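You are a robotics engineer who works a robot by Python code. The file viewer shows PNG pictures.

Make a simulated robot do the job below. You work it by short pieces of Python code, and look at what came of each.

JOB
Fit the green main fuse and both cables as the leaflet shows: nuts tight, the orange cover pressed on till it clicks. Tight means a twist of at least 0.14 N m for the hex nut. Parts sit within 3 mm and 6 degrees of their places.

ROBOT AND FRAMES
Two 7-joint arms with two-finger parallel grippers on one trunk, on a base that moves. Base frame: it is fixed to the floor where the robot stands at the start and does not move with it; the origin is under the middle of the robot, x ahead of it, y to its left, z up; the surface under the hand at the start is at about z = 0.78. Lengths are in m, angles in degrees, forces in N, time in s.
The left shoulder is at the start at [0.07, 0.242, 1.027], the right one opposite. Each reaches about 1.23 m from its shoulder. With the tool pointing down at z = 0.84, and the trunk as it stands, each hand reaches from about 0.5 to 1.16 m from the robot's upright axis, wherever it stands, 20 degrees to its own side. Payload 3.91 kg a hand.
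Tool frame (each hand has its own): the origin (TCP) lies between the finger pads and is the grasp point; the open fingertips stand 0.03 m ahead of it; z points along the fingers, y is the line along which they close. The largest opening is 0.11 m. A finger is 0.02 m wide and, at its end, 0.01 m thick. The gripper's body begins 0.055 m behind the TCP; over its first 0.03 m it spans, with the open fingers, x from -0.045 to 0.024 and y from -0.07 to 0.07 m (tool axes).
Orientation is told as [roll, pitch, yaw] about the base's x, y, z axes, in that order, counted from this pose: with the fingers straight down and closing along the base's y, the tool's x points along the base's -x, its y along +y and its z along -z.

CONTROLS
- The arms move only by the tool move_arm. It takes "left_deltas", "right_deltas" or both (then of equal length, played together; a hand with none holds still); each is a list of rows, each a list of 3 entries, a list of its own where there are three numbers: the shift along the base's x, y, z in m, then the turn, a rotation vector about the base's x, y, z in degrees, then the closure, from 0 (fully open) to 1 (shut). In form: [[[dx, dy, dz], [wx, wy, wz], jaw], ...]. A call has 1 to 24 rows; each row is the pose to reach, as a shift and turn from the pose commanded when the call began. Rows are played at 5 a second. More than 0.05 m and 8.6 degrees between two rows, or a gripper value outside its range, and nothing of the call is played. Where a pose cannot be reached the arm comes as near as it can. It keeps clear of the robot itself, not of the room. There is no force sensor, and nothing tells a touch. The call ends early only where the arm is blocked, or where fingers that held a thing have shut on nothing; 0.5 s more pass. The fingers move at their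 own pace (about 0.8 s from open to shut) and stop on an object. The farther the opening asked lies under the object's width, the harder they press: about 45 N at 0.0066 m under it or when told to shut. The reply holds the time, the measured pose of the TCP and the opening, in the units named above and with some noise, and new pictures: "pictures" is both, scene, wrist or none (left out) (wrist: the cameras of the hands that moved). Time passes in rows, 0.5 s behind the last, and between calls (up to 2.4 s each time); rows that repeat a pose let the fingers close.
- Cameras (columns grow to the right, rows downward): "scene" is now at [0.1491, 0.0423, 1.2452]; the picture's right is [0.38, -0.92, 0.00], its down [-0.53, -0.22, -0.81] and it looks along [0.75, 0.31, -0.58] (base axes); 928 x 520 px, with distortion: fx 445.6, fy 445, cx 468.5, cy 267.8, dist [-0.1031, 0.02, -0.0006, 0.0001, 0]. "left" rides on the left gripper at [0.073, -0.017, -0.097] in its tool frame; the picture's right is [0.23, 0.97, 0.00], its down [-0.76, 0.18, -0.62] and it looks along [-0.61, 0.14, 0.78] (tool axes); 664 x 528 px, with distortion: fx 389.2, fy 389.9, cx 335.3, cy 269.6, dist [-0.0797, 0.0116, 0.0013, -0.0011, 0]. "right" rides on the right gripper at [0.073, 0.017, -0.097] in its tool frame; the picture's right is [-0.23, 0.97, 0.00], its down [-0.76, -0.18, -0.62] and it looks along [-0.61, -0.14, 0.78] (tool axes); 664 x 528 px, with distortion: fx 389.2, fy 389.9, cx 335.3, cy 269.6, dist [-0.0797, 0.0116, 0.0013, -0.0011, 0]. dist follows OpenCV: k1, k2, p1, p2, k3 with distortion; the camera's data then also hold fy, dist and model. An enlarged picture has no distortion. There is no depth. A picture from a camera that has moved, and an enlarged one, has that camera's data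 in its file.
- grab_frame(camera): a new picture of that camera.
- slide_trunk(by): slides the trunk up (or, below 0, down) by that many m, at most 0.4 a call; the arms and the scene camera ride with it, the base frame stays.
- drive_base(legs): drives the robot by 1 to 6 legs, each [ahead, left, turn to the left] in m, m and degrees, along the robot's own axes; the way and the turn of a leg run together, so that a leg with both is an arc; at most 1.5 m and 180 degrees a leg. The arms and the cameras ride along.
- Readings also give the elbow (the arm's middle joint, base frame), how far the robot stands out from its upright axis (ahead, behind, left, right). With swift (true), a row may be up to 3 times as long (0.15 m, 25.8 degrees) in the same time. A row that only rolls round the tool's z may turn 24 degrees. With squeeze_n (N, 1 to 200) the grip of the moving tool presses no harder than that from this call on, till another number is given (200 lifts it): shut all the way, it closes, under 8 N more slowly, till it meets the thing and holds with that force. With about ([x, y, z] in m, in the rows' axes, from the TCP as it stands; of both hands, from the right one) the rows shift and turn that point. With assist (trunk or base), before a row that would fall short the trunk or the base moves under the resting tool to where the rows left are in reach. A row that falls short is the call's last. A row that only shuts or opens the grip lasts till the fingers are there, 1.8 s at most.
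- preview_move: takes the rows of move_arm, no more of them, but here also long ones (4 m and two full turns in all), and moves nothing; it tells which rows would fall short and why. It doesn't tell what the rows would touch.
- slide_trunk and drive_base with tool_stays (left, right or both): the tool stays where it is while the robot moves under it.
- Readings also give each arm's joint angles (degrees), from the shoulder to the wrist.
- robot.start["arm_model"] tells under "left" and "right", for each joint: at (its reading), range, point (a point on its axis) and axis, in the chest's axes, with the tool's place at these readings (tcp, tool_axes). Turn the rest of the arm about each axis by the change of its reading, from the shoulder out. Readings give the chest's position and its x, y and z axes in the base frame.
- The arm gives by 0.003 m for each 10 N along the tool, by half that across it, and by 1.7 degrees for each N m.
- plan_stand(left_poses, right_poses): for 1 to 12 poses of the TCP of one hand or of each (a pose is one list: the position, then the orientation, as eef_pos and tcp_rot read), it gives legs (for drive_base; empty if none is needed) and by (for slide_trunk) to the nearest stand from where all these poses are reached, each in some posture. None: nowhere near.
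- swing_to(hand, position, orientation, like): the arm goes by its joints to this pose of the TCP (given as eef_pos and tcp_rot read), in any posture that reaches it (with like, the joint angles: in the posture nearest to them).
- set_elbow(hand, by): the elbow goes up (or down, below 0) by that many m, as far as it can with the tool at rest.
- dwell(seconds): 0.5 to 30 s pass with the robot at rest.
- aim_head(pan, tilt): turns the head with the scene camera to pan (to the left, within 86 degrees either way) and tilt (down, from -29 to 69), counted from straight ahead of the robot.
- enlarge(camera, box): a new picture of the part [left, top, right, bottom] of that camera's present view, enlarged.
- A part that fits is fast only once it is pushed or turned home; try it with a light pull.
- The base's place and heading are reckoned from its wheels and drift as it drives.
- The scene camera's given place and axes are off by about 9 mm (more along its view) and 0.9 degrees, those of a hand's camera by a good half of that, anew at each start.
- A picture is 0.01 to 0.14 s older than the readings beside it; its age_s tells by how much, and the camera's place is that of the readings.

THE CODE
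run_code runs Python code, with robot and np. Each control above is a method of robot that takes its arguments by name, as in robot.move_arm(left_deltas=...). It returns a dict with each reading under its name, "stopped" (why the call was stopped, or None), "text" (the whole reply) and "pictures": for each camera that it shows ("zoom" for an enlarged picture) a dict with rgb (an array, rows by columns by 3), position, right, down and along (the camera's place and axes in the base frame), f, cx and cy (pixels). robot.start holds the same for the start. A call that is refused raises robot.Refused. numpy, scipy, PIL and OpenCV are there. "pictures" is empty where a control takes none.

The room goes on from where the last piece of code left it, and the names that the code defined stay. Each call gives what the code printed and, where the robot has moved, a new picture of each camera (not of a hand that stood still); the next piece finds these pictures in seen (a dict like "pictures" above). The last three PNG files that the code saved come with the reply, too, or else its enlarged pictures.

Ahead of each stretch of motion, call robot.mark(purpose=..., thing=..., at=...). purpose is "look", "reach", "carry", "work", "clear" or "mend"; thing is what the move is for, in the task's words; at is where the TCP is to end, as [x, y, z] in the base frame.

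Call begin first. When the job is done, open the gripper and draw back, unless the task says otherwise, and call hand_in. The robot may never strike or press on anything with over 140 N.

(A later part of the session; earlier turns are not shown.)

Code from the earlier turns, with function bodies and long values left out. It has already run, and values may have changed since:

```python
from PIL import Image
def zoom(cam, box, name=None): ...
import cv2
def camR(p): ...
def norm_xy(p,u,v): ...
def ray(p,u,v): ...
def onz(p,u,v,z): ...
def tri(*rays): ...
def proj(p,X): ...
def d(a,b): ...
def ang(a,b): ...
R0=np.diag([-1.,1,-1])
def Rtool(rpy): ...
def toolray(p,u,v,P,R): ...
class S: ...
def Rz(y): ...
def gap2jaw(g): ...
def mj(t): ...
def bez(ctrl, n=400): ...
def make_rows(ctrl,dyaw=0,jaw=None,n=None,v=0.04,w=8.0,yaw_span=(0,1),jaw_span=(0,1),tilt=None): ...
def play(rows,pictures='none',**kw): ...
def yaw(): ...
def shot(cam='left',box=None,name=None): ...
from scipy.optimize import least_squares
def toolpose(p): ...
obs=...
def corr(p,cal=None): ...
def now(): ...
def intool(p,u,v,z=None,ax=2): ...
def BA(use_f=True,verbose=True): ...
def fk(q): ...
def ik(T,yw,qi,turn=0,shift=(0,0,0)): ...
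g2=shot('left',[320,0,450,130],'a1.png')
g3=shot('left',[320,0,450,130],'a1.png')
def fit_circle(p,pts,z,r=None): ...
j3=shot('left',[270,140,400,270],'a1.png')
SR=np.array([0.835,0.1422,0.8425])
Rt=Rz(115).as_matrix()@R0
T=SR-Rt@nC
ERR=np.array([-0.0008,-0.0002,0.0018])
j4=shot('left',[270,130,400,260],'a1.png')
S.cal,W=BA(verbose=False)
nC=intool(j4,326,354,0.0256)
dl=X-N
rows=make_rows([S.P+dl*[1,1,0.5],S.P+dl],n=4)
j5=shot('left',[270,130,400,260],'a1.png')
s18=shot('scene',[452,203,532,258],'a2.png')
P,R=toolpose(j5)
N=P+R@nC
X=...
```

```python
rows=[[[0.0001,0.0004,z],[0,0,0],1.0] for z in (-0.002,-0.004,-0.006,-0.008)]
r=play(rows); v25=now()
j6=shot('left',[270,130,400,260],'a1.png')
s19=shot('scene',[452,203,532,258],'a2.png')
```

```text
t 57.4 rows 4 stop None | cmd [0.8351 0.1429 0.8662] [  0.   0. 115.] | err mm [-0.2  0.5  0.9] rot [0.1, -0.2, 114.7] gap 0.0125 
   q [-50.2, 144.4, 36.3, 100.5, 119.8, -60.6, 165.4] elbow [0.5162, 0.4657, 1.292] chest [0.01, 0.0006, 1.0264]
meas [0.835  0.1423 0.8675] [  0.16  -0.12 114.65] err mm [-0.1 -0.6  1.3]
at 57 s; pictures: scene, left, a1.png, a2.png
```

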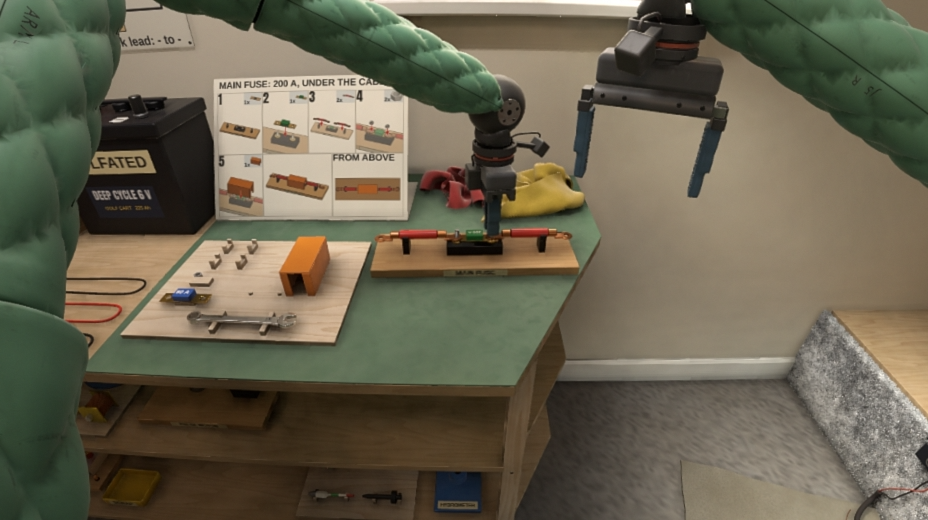

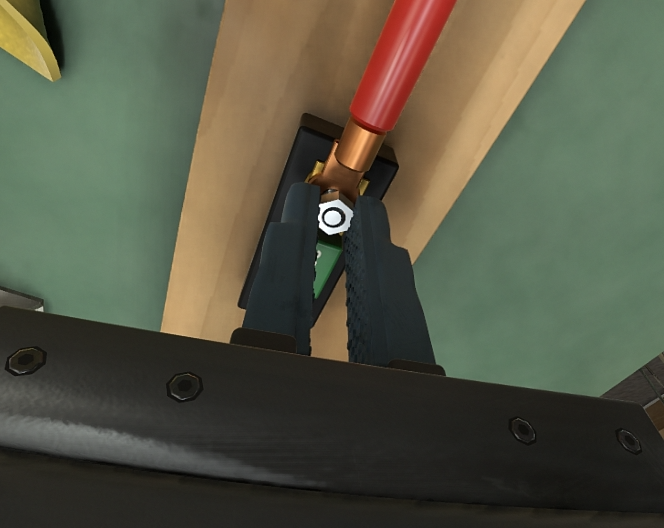

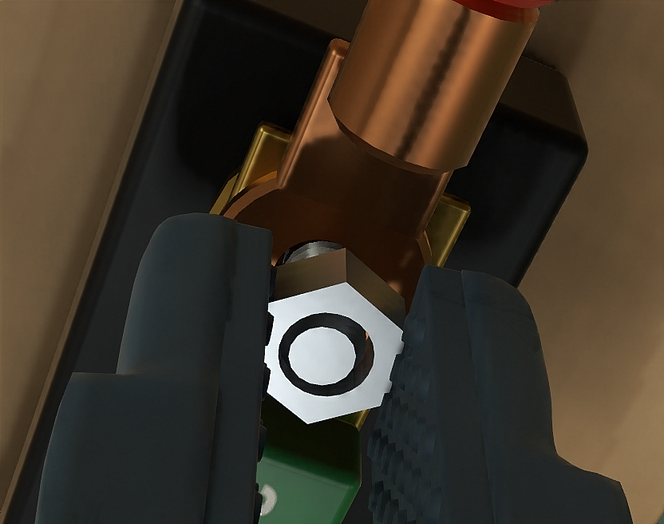

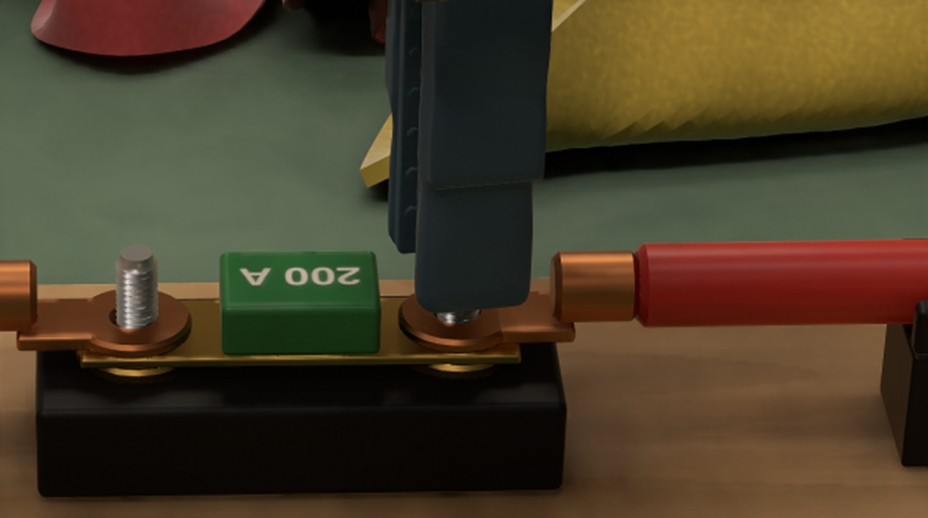

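```python
rows=[[[0.0002,0.0001,z],[0,0,0],1.0] for z in (-0.002,-0.004,-0.0058)]
r=play(rows); v26=now()
j7=shot('left',[270,130,400,260],'a1.png')
s20=shot('scene',[452,203,532,258],'a2.png')
rr=shot('right',[555,150,664,240],'a3.png')
```

```text
t 58.2 rows 3 stop None | cmd [0.8353 0.143  0.8604] [  0.   0. 115.] | err mm [-0.4  0.2  6. ] rot [0.1, -0.1, 114.7] gap 0.0125 
   q [-50.4, 144.4, 36.2, 100.3, 119.7, -60.5, 165.3] elbow [0.5163, 0.4642, 1.2941] chest [0.01, -0.0005, 1.0269]
meas [0.8352 0.1418 0.8677] [  0.17  -0.04 114.57] err mm [-0.1 -1.2  7.3]
at 58 s; pictures: scene, a1.png, a2.png, a3.png
```

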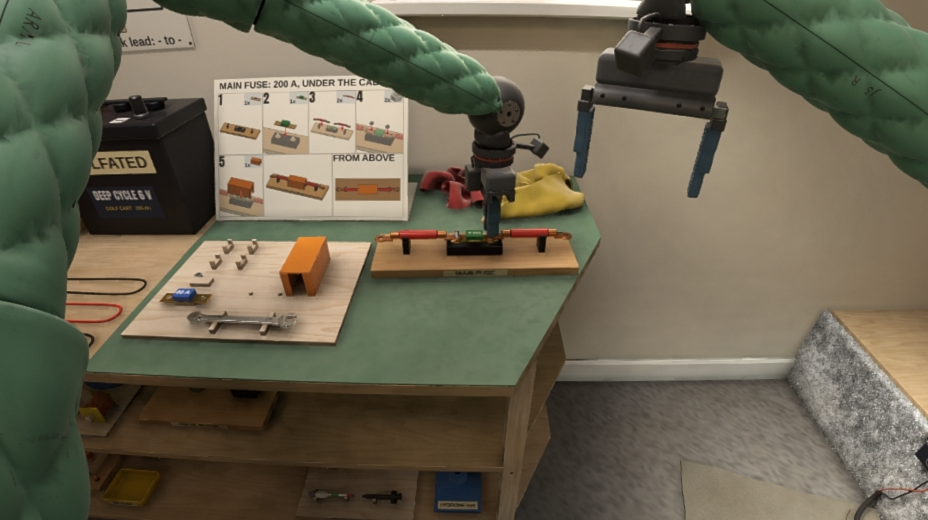

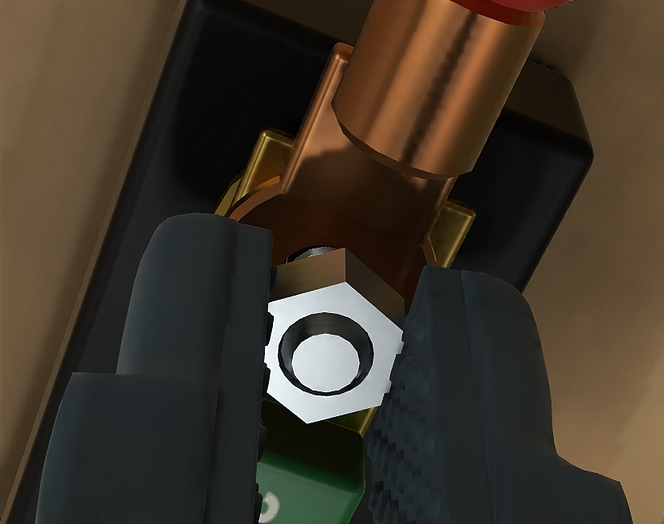

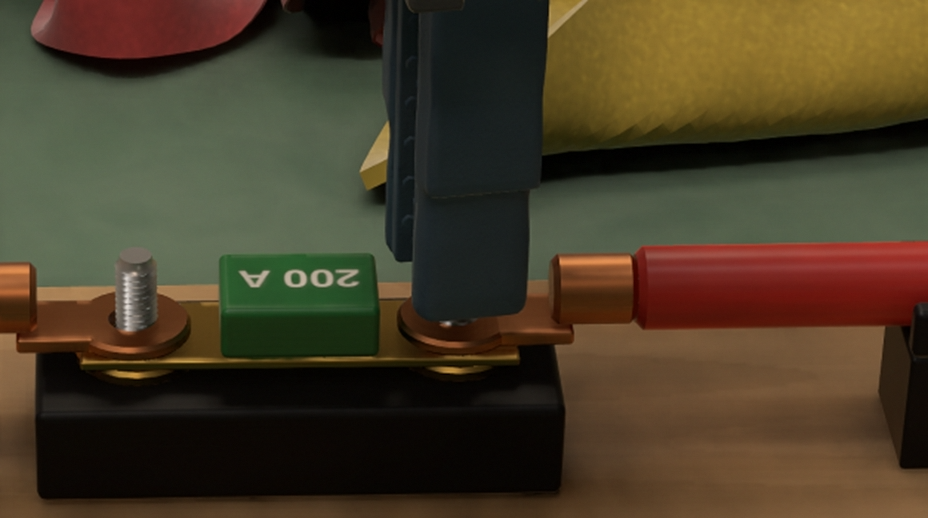

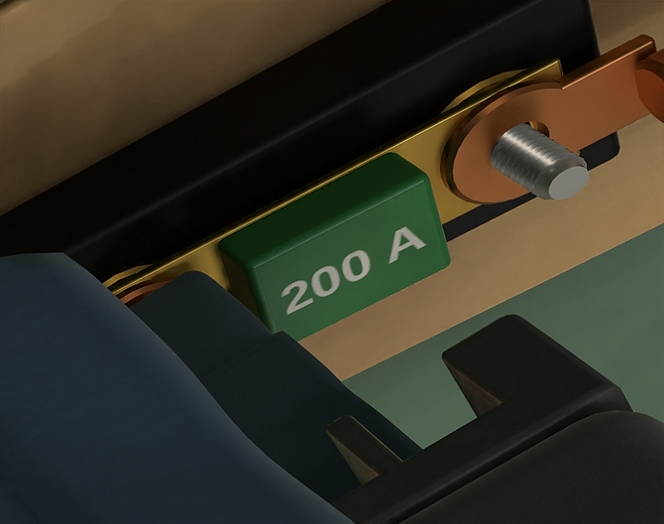

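```python
print('stud top in tool', intool(j7,326,364.5,0.0010,ax=0), intool(j6,322,355.5,0.0010,ax=0))
robot.mark(purpose="work",thing="first hex nut",at=[0.835,0.142,0.866])
def piv_row(dy,off,dz,jaw,base=np.zeros(3)):
    # turn by dy about the vertical through the tool point (off,0)
    v=(S.R.as_matrix()@R0)@np.array([off,0,0]); sh=v-Rz(dy).apply(v)+base+[0,0,dz]
    return [[float(x) for x in sh],[0,0,float(dy)],float(jaw)]
rows=[piv_row(-13,0.001,0.002,1.0),piv_row(-27,0.001,0.003,1.0)]
try: r=play(rows)
except robot.Refused as e:
    print(e); r=play([piv_row(-6.75*k,0.001,min(0.003,0.0015*k),1.0) for k in range(1,5)])
v27=now()
j8=shot('left',[270,130,400,260],'a1.png')
s21=shot('scene',[452,203,532,258],'a2.png')
```

```text
stud top in tool [ 0.001  -0.0001  0.0239] [ 0.001  -0.0005  0.0253]
row 1 steps farther than a row can; nothing moved
t 59.4 rows 4 stop None | cmd [0.8358 0.1431 0.8634] [ 0.  0. 88.] | err mm [-0.5  0.2  2.9] rot [0.0, 0.1, 88.0] gap 0.0125 
   q [-52.3, 142.3, 39.8, 100.4, 116.8, -62.8, 140.1] elbow [0.5181, 0.4809, 1.276] chest [0.0111, 0.0001, 1.0261]
meas [0.8348 0.1424 0.866 ] [-0.07  0.1  87.91] err mm [-1.  -0.7  2.5]
at 59 s; pictures: scene, left, a1.png, a2.png
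```

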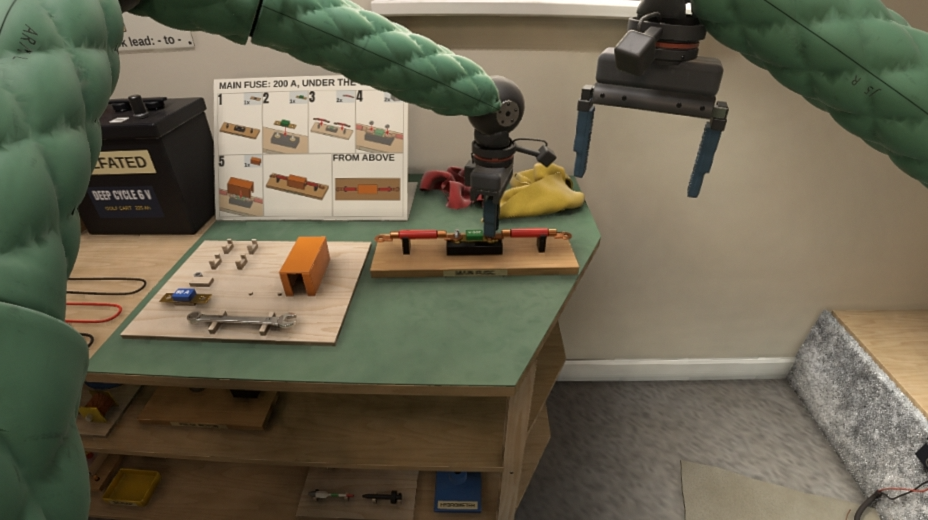

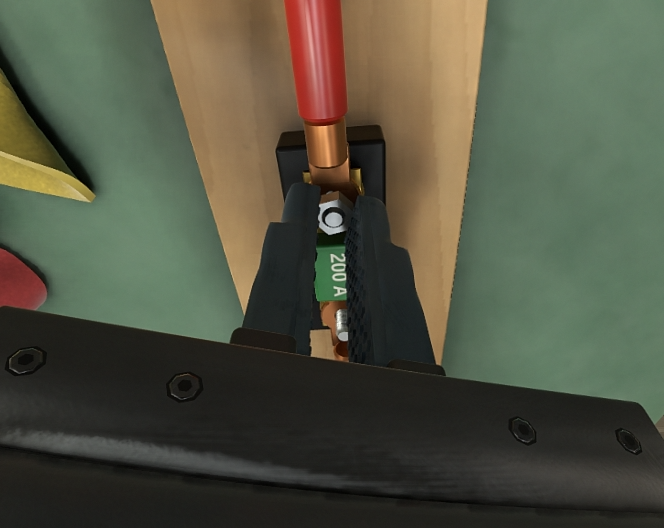

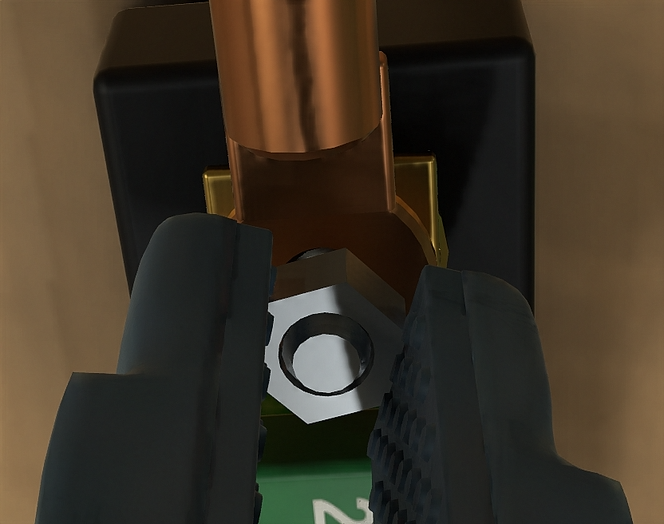

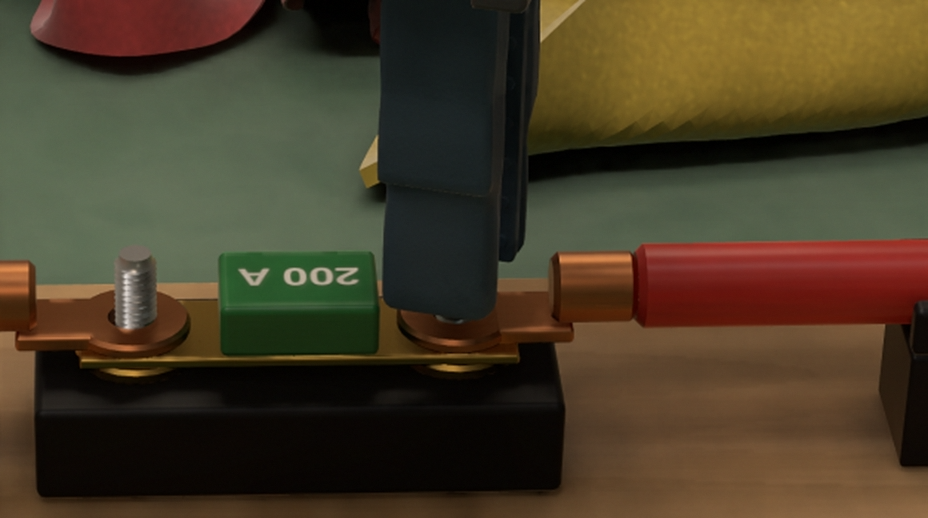

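```python
vv=(S.R.as_matrix()@R0)@np.array([0.001,0,0]); AX=S.P+vv; print('stud axis in commanded coordinates',AX)
OPEN=gap2jaw(0.019); OFF=0.0024
r=play([[[0,0,0.0006],[0,0,0],1.0],[[0,0,0.0006],[0,0,0],OPEN]][1:])
def pose_for(yw,off,z,ax): 
    p=ax-(Rz(yw).as_matrix()@R0)@np.array([off,0,0]); p[2]=z; return p
T=pose_for(-44,OFF,S.P[2],AX); up=list(map(float,T-S.P+[0,0,0.009]))
rows=[[[0,0,0.006],[0,0,0],OPEN],[up,[0,0,0],OPEN]]+[[up,[0,0,a],OPEN] for a in (-14,-38,-62,-86,-110,-126,-132)]+[[list(map(float,T-S.P+[0,0,0.005])),[0,0,-132],OPEN]]
r=play(rows); v28=now()
k1=shot('left',[260,130,410,280],'a1.png')
s22=shot('scene',[452,203,532,258],'a2.png')
```

```text
stud axis in commanded coordinates [0.8358 0.1421 0.8634]
t 60.2 rows 1 stop None | cmd [0.8358 0.1431 0.864 ] [ 0.  0. 88.] | err mm [-0.9  0.2  2.3] rot [0.1, 0.1, 88.0] gap 0.0192 
   q [-52.3, 142.2, 39.8, 100.5, 116.9, -62.8, 140.0] elbow [0.5181, 0.4809, 1.276] chest [0.0112, 0.0002, 1.0261]
t 62.5 rows 10 stop None | cmd [0.8375 0.1404 0.869 ] [  0.   0. -44.] | err mm [0.5 0.2 1.3] rot [-0.1, -0.2, -44.3] gap 0.0192 
   q [-59.7, 136.9, 52.3, 100.2, 109.1, -71.0, 11.4] elbow [0.5258, 0.5142, 1.217] chest [0.0115, 0.0006, 1.0257]
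meas [0.8363 0.1396 0.8708] [ -0.09  -0.15 -44.34] err mm [-1.2 -0.8  1.7]
at 62 s; pictures: scene, left, a1.png, a2.png
```

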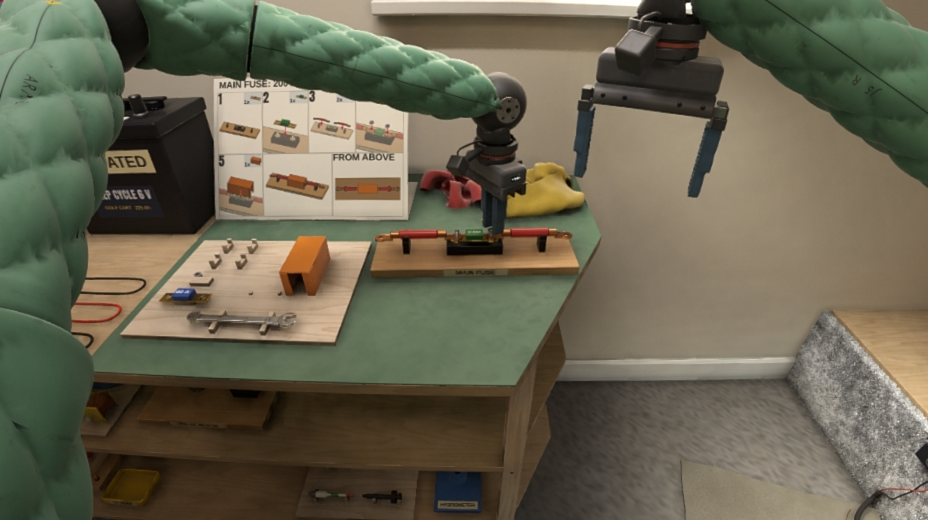

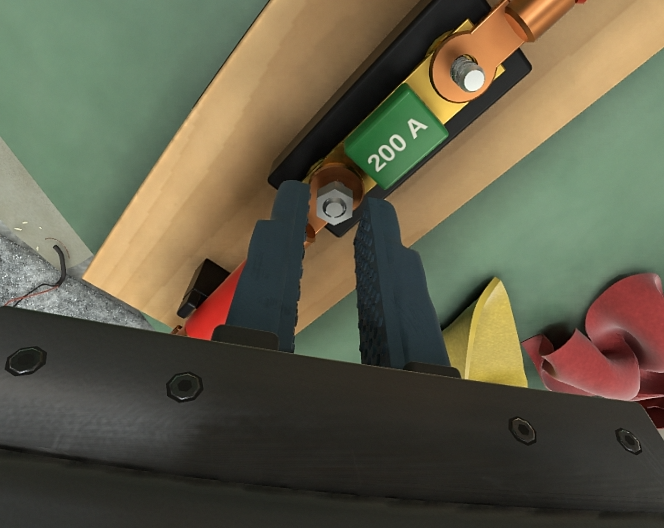

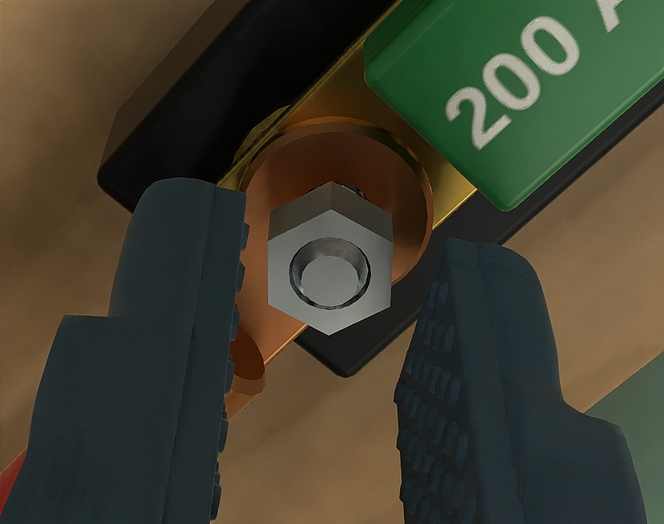

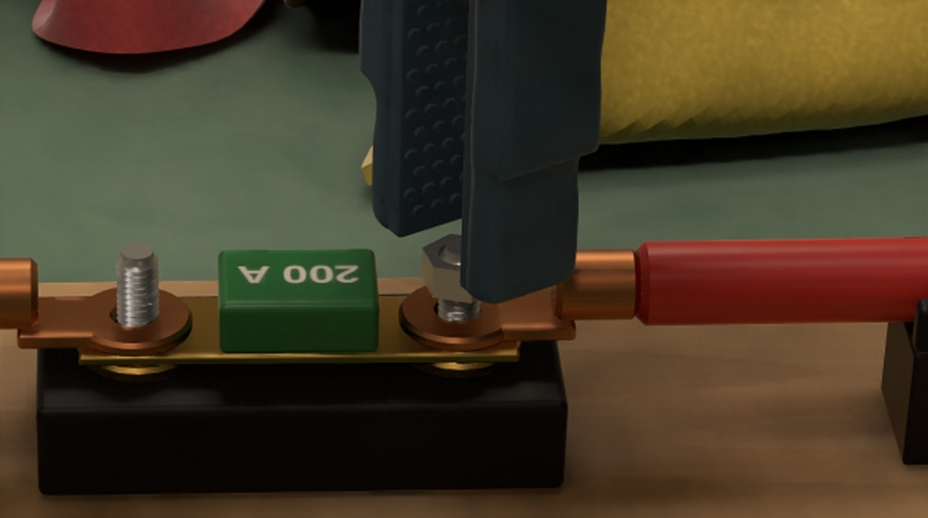

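```python
def hexfit(p,pts):
    P,R=toolpose(p); q=corr(p)
    def f(x): 
        return np.concatenate([proj(q,P+R@np.array([x[0]+.0075*np.cos(np.radians(x[3]+60*k)),x[1]+.0075*np.sin(np.radians(x[3]+60*k)),x[2]]))-pt for k,pt in enumerate(pts) if pt is not None])
    s=least_squares(f,[0,0,.028,0],x_scale=[1e-3,1e-3,1e-3,1]); return s.x,s.fun.round(1)
print(hexfit(k1,[(332,209),(393,242),(391,305),(329,335),(268,303),(269,240)]))
P,R=toolpose(k1)
zt=P[2]-0.8417
print('stud top',intool(k1,329.5,282,zt),'nut top',intool(k1,330,273.5,zt+.0018))
print('fuse corners',intool(k1,507,211,zt+.0064),intool(k1,364,82,zt+.0064))
print('L stud',onz(corr(v28),474,80,.8417),'R stud',onz(corr(k1),329.5,282,.8417))
```

```text
(array([  0.0027,  -0.0001,   0.03  , -12.3285]), array([-0.3, -0.7,  0.7,  0.5, -0.7,  0.4,  0. , -0.7,  0.9,  0.2, -0.7,  0.2]))
stud top [ 0.0021 -0.0001  0.0291] nut top [ 0.0022 -0.      0.0309]
fuse corners [0.0114 0.0171 0.0355] [ 0.0215 -0.0012  0.0355]
L stud [0.8176 0.1999 0.8417] R stud [0.8347 0.1409 0.8417]
at 62 s; pictures: none, as the robot has not moved
```

```python
OFF=0.0022
r=play([[[0,0,-0.003],[0,0,0],OPEN],[[0,0,-0.0047],[0,0,0],OPEN],[[0,0,-0.0047],[0,0,0],OPEN],[[0,0,-0.0047],[0,0,0],1.0]],squeeze_n=22)
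v29=now(); k2=shot('left',[260,130,410,280],'a3.png')
rows=[piv_row(-20*k,OFF,-0.00007*k,1.0) for k in (1,2,3)]
try: r=play(rows); print('fast rows ok')
except robot.Refused as e:
    print(e); r=play([piv_row(-60/7*k,OFF,-0.00003*k,1.0) for k in range(1,8)])
v30=now()
k3=shot('left',[260,130,410,280],'a1.png')
s23=shot('scene',[452,203,532,258],'a2.png')
```

```text
t 63.7 rows 4 stop None | cmd [0.8375 0.1404 0.8643] [  0.   0. -44.] | err mm [-1.3  0.9  1.3] rot [-0.3, 0.0, -44.2] gap 0.0131 
   q [-60.0, 137.0, 52.1, 100.1, 109.1, -70.7, 11.5] elbow [0.5276, 0.5107, 1.2168] chest [0.0113, 0.0003, 1.0257]
meas [0.8369 0.1411 0.8662] [ -0.24  -0.12 -44.14] err mm [-0.6  0.6  1.8]
t 64.8 rows 3 stop None | cmd [0.8354 0.1398 0.8641] [   0.    0. -104.] | err mm [-1.4  0.8  0.3] rot [-0.2, -0.2, -104.0] gap 0.0125 
   q [-61.3, 136.2, 54.2, 100.3, 107.9, -72.1, -47.7] elbow [0.5288, 0.5198, 1.2051] chest [0.0111, 0.0004, 1.0256]
fast rows ok
meas [0.8342 0.1395 0.8667] [  -0.16   -0.25 -104.02] err mm [-1.1 -0.3  2.5]
at 65 s; pictures: scene, left, a3.png, a1.png, a2.png
```

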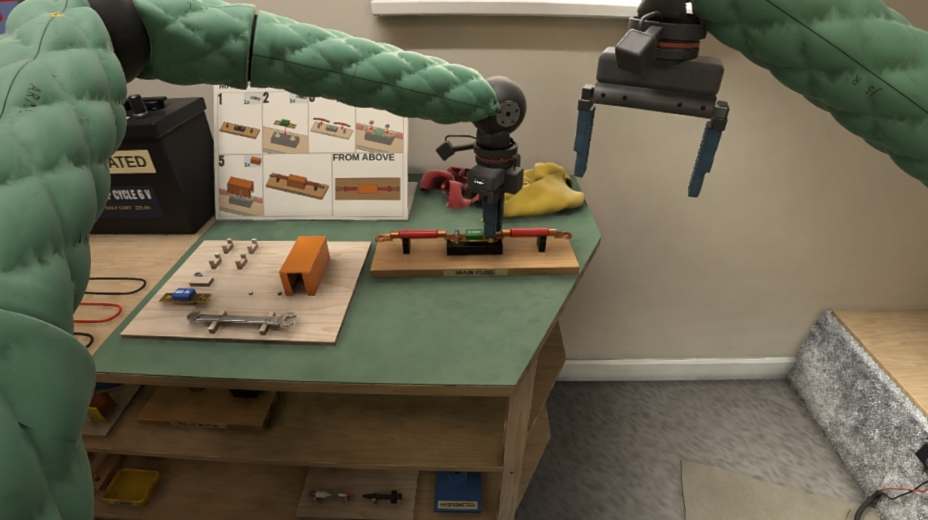

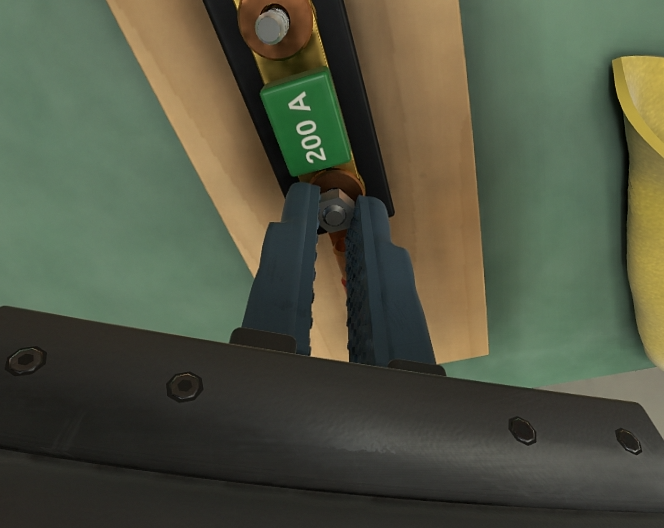

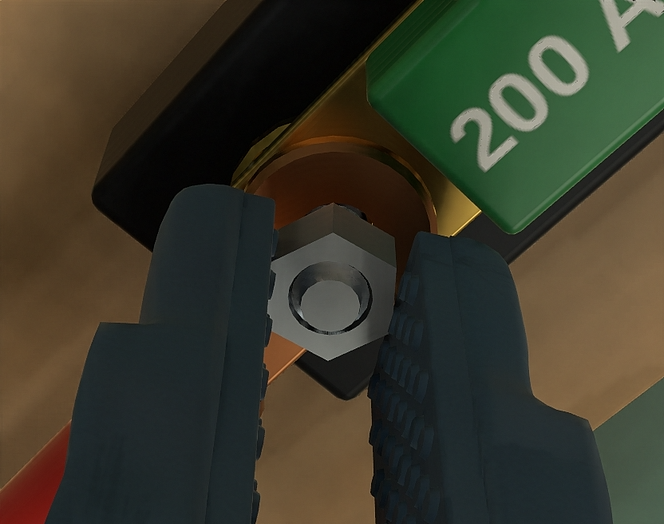

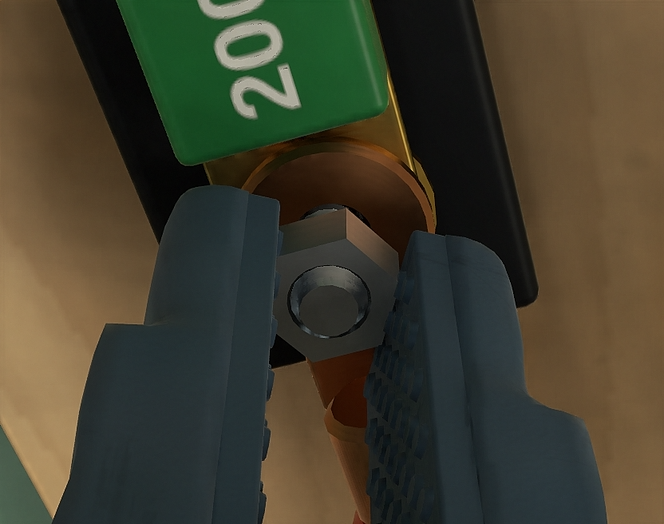

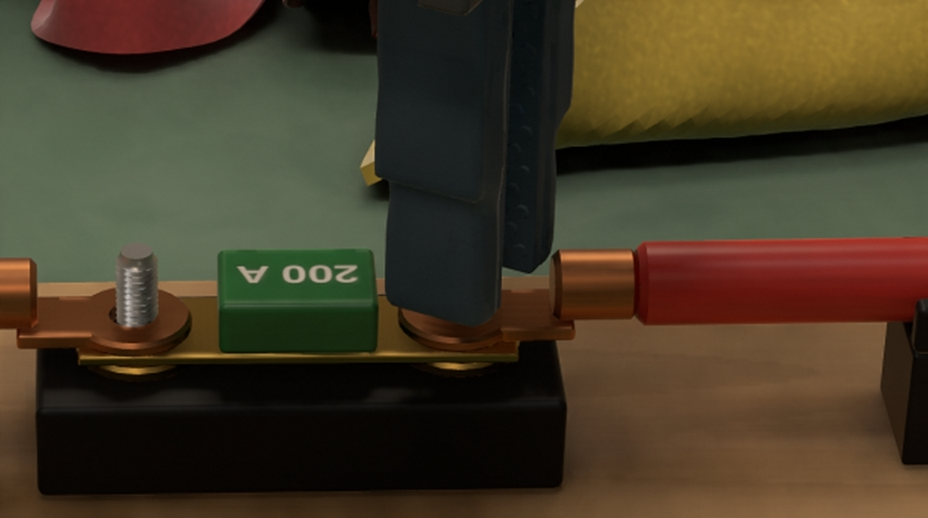

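```python
PITCH=0.00125
def stroke_rows(n,off,dz=None):
    # starts gripping at the clockwise end of a stroke; n times: open, swing back, grip, turn 60 degrees clockwise
    dz=-PITCH/6 if dz is None else dz; rows=[]; z=0
    for i in range(n):
        if i: rows.append(piv_row(0,off,z,1.0))
        rows.append(piv_row(0,off,z,OPEN))
        rows+=[piv_row(a,off,z,OPEN) for a in (20,40,60,60)]
        rows.append(piv_row(60,off,z,1.0))
        rows+=[piv_row(60-20*k,off,z+dz*k/3,1.0) for k in (1,2,3)]; z+=dz
    return rows
S.ns=1
for i in range(3):
    r=play(stroke_rows(2,OFF)); S.ns+=2
    if r['stopped'] or not 0.0115<r['left_finger_gap']<0.013: break
v31=now()
k4=shot('left',[260,130,410,280],'a1.png')
s24=shot('scene',[452,203,532,258],'a2.png')
```

```text
t 71.2 rows 19 stop None | cmd [0.8354 0.1398 0.8637] [   0.    0. -104.] | err mm [-1.6  0.6  0.8] rot [0.1, -0.3, -104.2] gap 0.0124 
   q [-61.2, 136.2, 53.9, 100.6, 107.8, -71.6, -47.9] elbow [0.5252, 0.5189, 1.206] chest [0.0113, 0.0003, 1.0264]
t 77.6 rows 19 stop None | cmd [0.8354 0.1398 0.8633] [   0.    0. -104.] | err mm [-1.6  0.7  1. ] rot [-0.1, 0.0, -104.2] gap 0.0124 
   q [-60.9, 136.4, 53.6, 100.5, 108.0, -71.7, -47.8] elbow [0.5294, 0.519, 1.2066] chest [0.0115, 0.001, 1.0244]
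t 84.4 rows 19 stop None | cmd [0.8354 0.1398 0.8629] [   0.    0. -104.] | err mm [-1.7  0.6  1.2] rot [-0.1, 0.0, -104.2] gap 0.0124 
   q [-60.2, 136.8, 52.5, 100.4, 108.7, -71.0, -48.1] elbow [0.5259, 0.5155, 1.2116] chest [0.01, 0.0007, 1.0242]
meas [0.8338 0.1393 0.8663] [  -0.01   -0.15 -104.14] err mm [-1.5 -0.5  3.4]
at 84 s; pictures: scene, a1.png, a2.png
```

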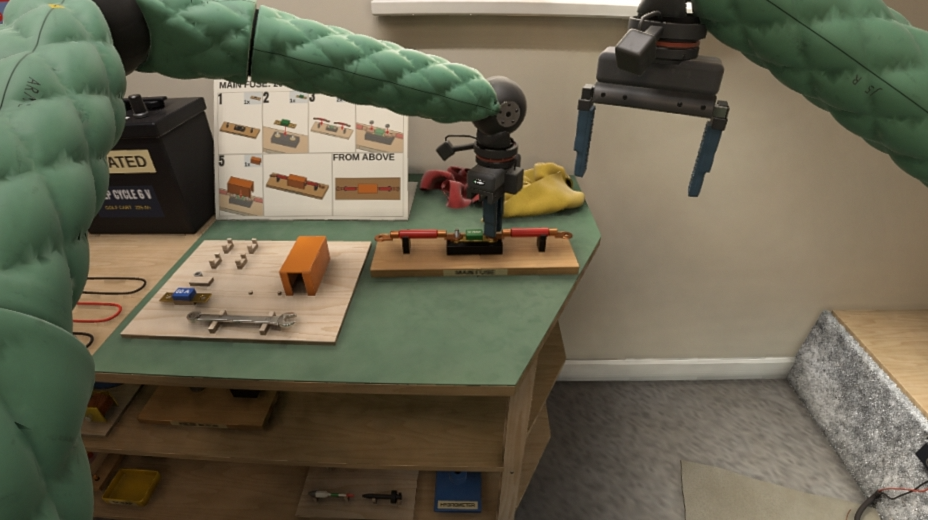

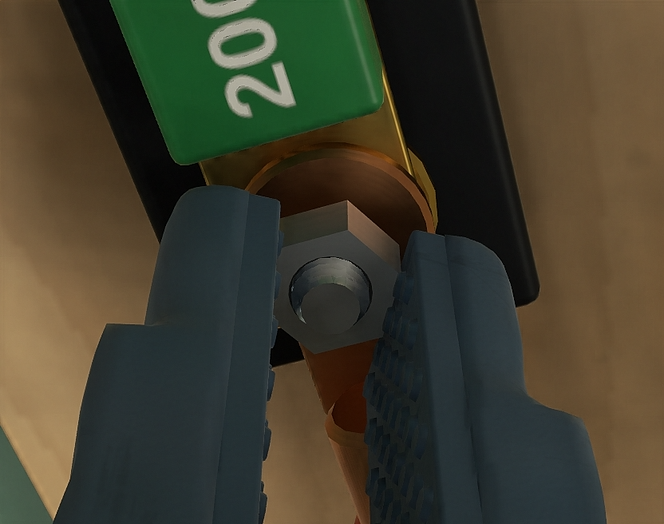

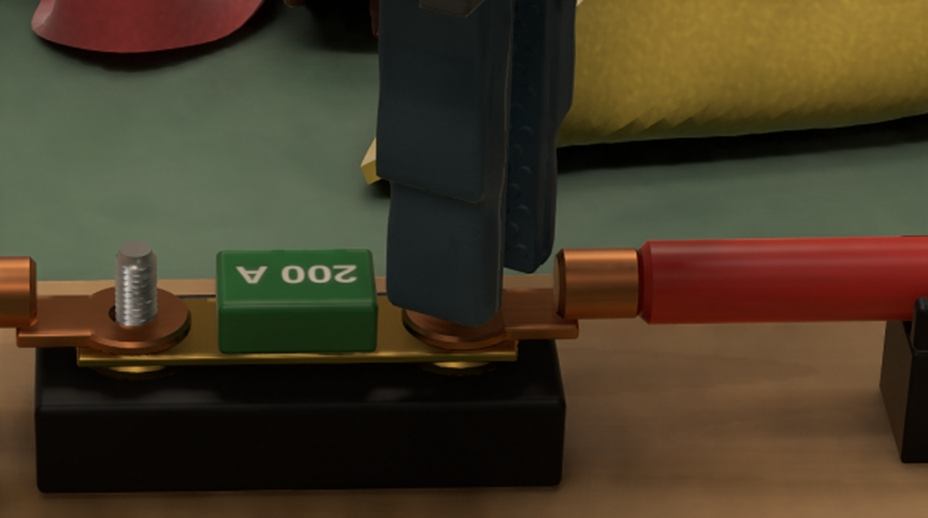

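```python
ka=shot('left',[232,0,312,64],'a1.png'); kb=shot('left',[294,180,374,244],'a2.png')
def crop(p,c,h=32,k=8):
    M=np.array([[k,0,-(c[0]-h)*k],[0,k,-(c[1]-h)*k]],float); return cv2.warpAffine(p['rgb'],M,(2*h*k,2*h*k),flags=cv2.INTER_CUBIC)
Image.fromarray(np.vstack([np.hstack([crop(v,(272,30)),crop(v,(334,212))]) for v in (v30,v31)])).save('a3.png')
for P_,R_,r_ in S.log[-8:]: print(P_,r_['left_eef_pos'],r_['chest position'],r_['trunk travel left (down, up)'])
```

```text
[0.8358 0.1431 0.8634] [0.8353, 0.1433, 0.8663] [0.0111, 0.0001, 1.0261] [-0.472, 0.468]
[0.8358 0.1431 0.864 ] [0.8349, 0.1433, 0.8663] [0.0112, 0.0002, 1.0261] [-0.472, 0.468]
[0.8375 0.1404 0.869 ] [0.838, 0.1406, 0.8703] [0.0115, 0.0006, 1.0257] [-0.472, 0.468]
[0.8375 0.1404 0.8643] [0.8362, 0.1413, 0.8656] [0.0113, 0.0003, 1.0257] [-0.472, 0.468]
[0.8354 0.1398 0.8641] [0.834, 0.1406, 0.8644] [0.0111, 0.0004, 1.0256] [-0.472, 0.468]
[0.8354 0.1398 0.8637] [0.8338, 0.1404, 0.8645] [0.0113, 0.0003, 1.0264] [-0.472, 0.468]
[0.8354 0.1398 0.8633] [0.8338, 0.1405, 0.8643] [0.0115, 0.001, 1.0244] [-0.472, 0.468]
[0.8354 0.1398 0.8629] [0.8337, 0.1404, 0.8641] [0.01, 0.0007, 1.0242] [-0.472, 0.468]
at 84 s; pictures: a1.png, a2.png, a3.png
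```

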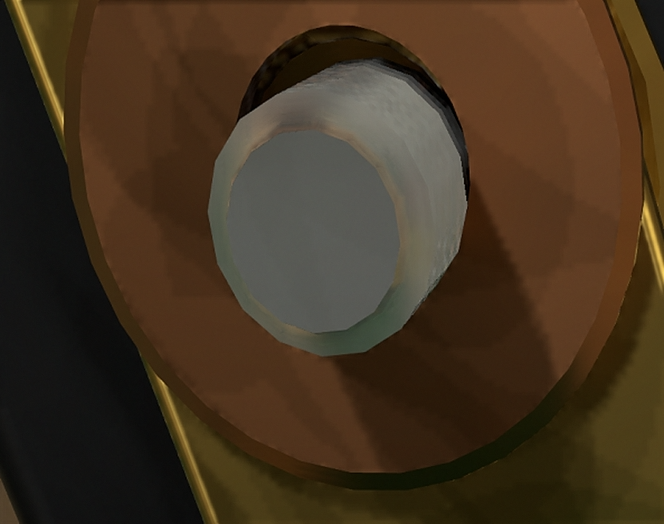

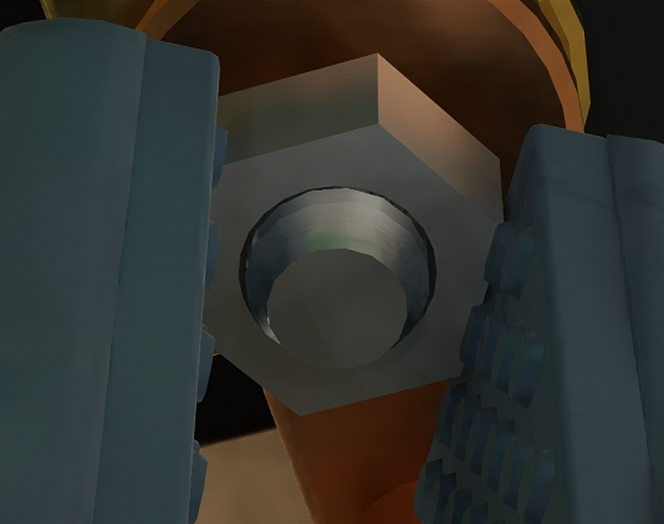

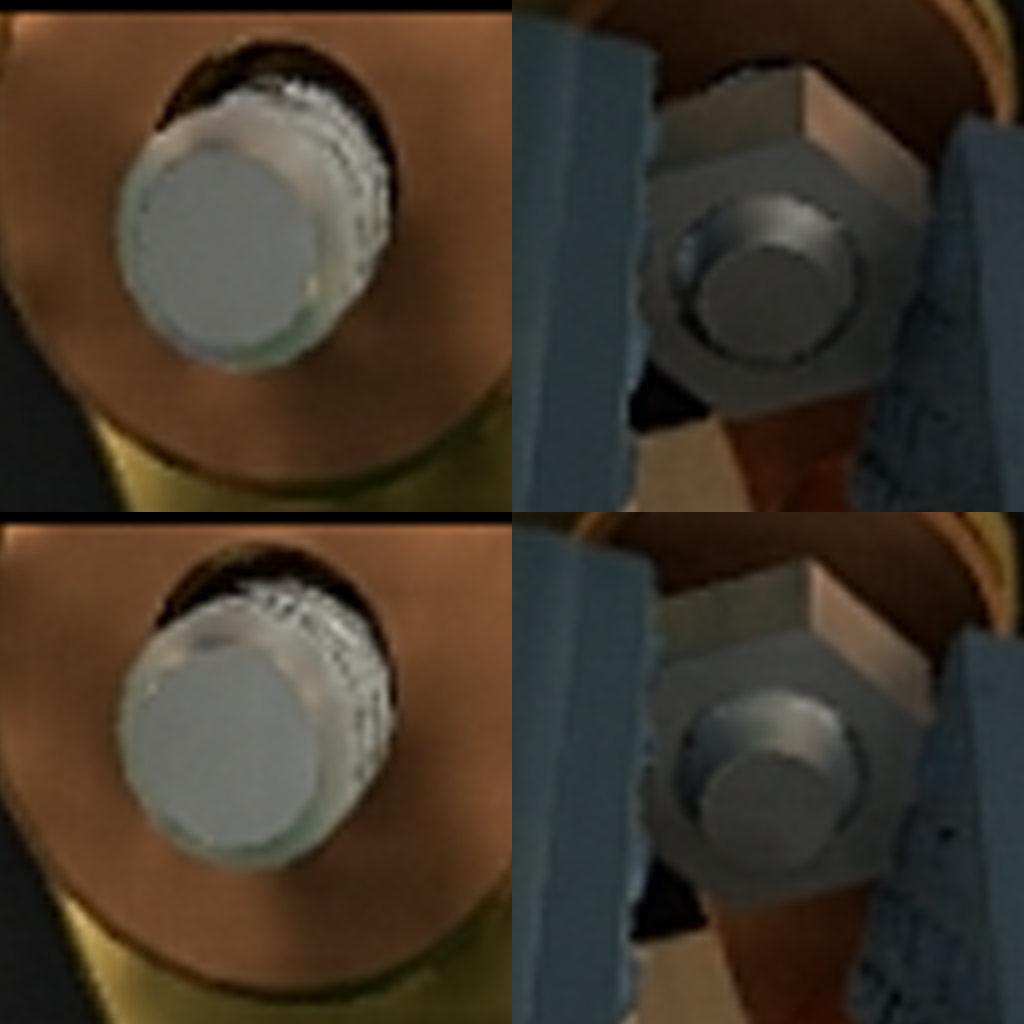

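```python
def studpose(pa,ua,pb,ub_,L=0.061):
    P,R=toolpose(pa); A=lambda z:onz(corr(pa),*ua,z); B=lambda z:onz(corr(pb),*ub_,z)
    z=least_squares(lambda x:(np.linalg.norm(A(x[0])-B(x[0]))-L)*1e3,[.842],x_scale=1e-3).x[0]
    return R.T@(B(z)-P), z, ang(A(z),B(z))
sp=studpose(ka,(314,231),kb,(337,309)); print(sp); print('nut top',intool(kb,337.5,272,sp[0][0],ax=0))
SW=52
def stroke_rows(n,off,dz=None,first=0,z0=0):
    dz=-PITCH/6 if dz is None else dz; rows=[]; z=0; a0=0
    for i in range(n):
        if i: rows.append(piv_row(a0,off,z,1.0))
        rows.append(piv_row(a0,off,z,OPEN)); top=first+SW
        rows+=[piv_row(a0+(top-a0)*k/3,off,z+(z0*k/3 if i==0 else 0),OPEN) for k in (1,2,3,3)]
        if i==0: z+=z0
        rows.append(piv_row(top,off,z,1.0))
        rows+=[piv_row(top-SW*k/3,off,z+dz*k/3,1.0) for k in (1,2,3)]; z+=dz; a0=first
    return rows
for i in range(3):
    r=play(stroke_rows(2,OFF,first=4 if i==0 else 0,z0=-0.0009 if i==0 else 0)); S.ns+=2
    if r['stopped'] or not 0.0115<r['left_finger_gap']<0.013: break
v32=now()
ka=shot('left',[255,0,335,64],'a1.png'); kb=shot('left',[294,180,374,244],'a2.png')
s25=shot('scene',[452,203,532,258],'a3.png')
```

```text
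(array([ 0.0026, -0.0001,  0.0229]), np.float64(0.8433398840113646), -74.3)
nut top [ 0.0026 -0.0001  0.0261]
t 90.5 rows 19 stop None | cmd [0.8355 0.1398 0.8616] [   0.    0. -100.] | err mm [-0.5  0.2  1.2] rot [-0.2, -0.3, -100.1] gap 0.0125 
   q [-60.0, 137.0, 52.0, 100.4, 109.1, -70.6, -44.3] elbow [0.5261, 0.5166, 1.2162] chest [0.0104, 0.0007, 1.024]
t 96.8 rows 19 stop None | cmd [0.8355 0.1398 0.8611] [   0.    0. -100.] | err mm [-1.2  0.4  0.9] rot [-0.3, 0.1, -100.2] gap 0.0124 
   q [-60.2, 137.0, 52.2, 100.5, 108.7, -70.9, -44.0] elbow [0.5299, 0.5155, 1.2118] chest [0.0108, 0.001, 1.0251]
t 103.0 rows 19 stop None | cmd [0.8355 0.1398 0.8607] [   0.    0. -100.] | err mm [-1.1  0.2  1.5] rot [-0.3, -0.2, -100.1] gap 0.0125 
   q [-60.1, 137.0, 52.0, 100.4, 109.0, -70.7, -44.2] elbow [0.5276, 0.5147, 1.2126] chest [0.0117, -0.0003, 1.0267]
meas [0.8341 0.1391 0.8637] [  -0.19   -0.18 -100.26] err mm [-1.4 -0.7  2.9]
at 103 s; pictures: scene, left, a1.png, a2.png, a3.png
```

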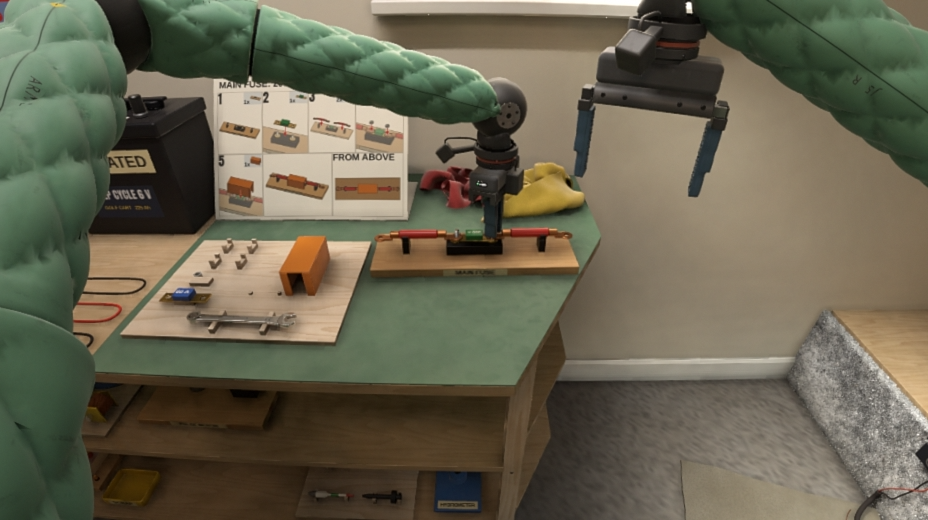

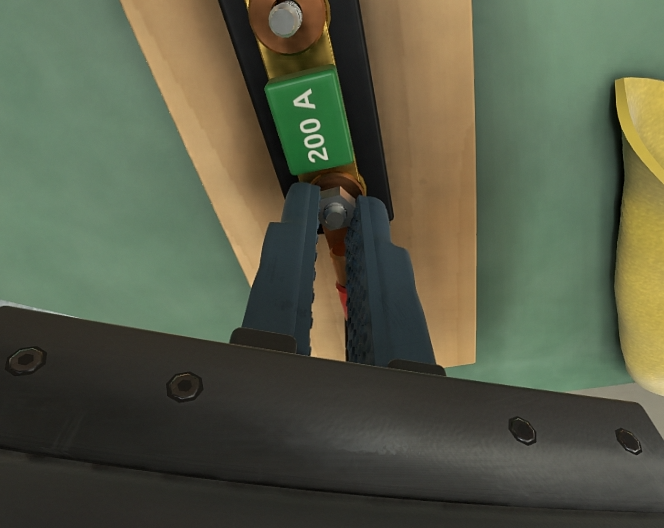

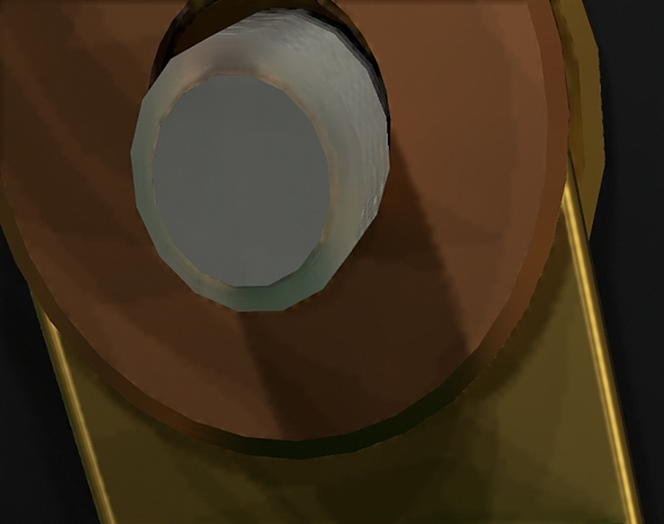

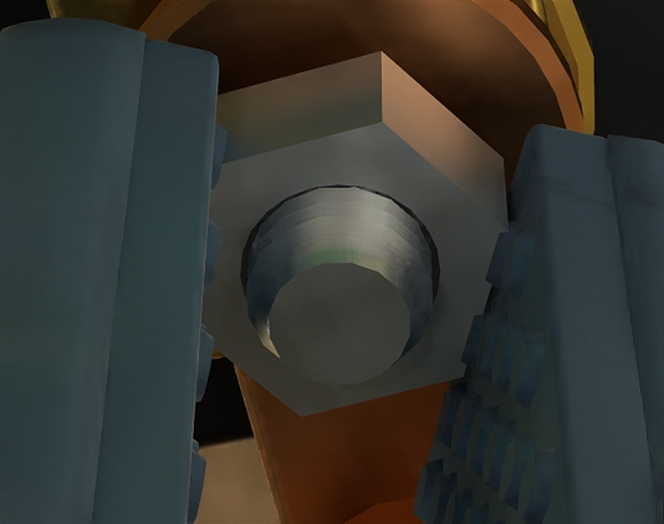

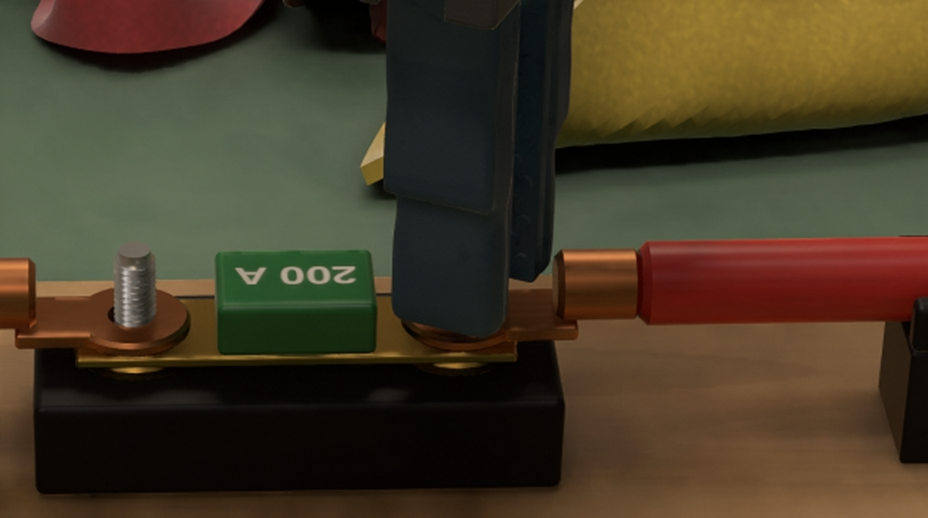

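```python
sp=studpose(ka,(241.5,181),kb,(340,324)); print(sp); print('nut top',intool(kb,340.5,271,sp[0][0],ax=0))
for i in range(5):
    r=play(stroke_rows(2,OFF)); S.ns+=2
    if r['stopped'] or not 0.0115<r['left_finger_gap']<0.0128: break
v33=now()
ka=shot('left',[255,0,335,64],'a1.png'); kb=shot('left',[294,180,374,244],'a2.png')
s25=shot('scene',[452,203,532,258],'a3.png'); print(S.ns)
```

```text
(array([ 0.0031, -0.0001,  0.0208]), np.float64(0.8428945001554429), -74.1)
nut top [ 0.0031 -0.0001  0.0252]
t 109.7 rows 19 stop None | cmd [0.8355 0.1398 0.8603] [   0.    0. -100.] | err mm [-1.   0.7  1.5] rot [-0.2, -0.3, -100.1] gap 0.0124 
   q [-60.2, 136.9, 52.2, 100.4, 108.8, -70.7, -44.3] elbow [0.5283, 0.5145, 1.2122] chest [0.0115, -0.0001, 1.0262]
t 115.8 rows 19 stop None | cmd [0.8355 0.1398 0.8599] [   0.    0. -100.] | err mm [-1.5  0.6  2.5] rot [-0.4, -0.2, -100.2] gap 0.0124 
   q [-60.4, 137.0, 52.3, 100.3, 108.8, -70.9, -44.2] elbow [0.5269, 0.5135, 1.2116] chest [0.0121, 0.0021, 1.0259]
t 122.3 rows 19 stop None | cmd [0.8355 0.1398 0.8595] [   0.    0. -100.] | err mm [-1.1 -0.9  1.6] rot [-0.3, 0.1, -100.1] gap 0.0124 
   q [-60.9, 136.9, 52.8, 100.2, 108.4, -71.2, -44.0] elbow [0.5301, 0.5145, 1.2107] chest [0.0104, 0.0005, 1.0273]
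t 128.7 rows 19 stop None | cmd [0.8355 0.1398 0.8591] [   0.    0. -100.] | err mm [-0.8  0.5  3.4] rot [-0.3, 0.0, -100.2] gap 0.0124 
   q [-60.6, 136.9, 52.6, 100.4, 108.4, -70.9, -43.9] elbow [0.529, 0.5143, 1.2087] chest [0.0107, 0.002, 1.0269]
t 135.3 rows 19 stop None | cmd [0.8355 0.1398 0.8586] [   0.    0. -100.] | err mm [-1.   0.   3.7] rot [-0.1, -0.2, -100.4] gap 0.0124 
   q [-60.7, 136.7, 52.8, 100.4, 108.3, -70.9, -44.2] elbow [0.5283, 0.5183, 1.2103] chest [0.0107, 0.0015, 1.0265]
meas [0.8342 0.1391 0.8624] [  -0.1    -0.23 -100.36] err mm [-1.3 -0.7  3.7]
23
at 135 s; pictures: scene, a1.png, a2.png, a3.png
```

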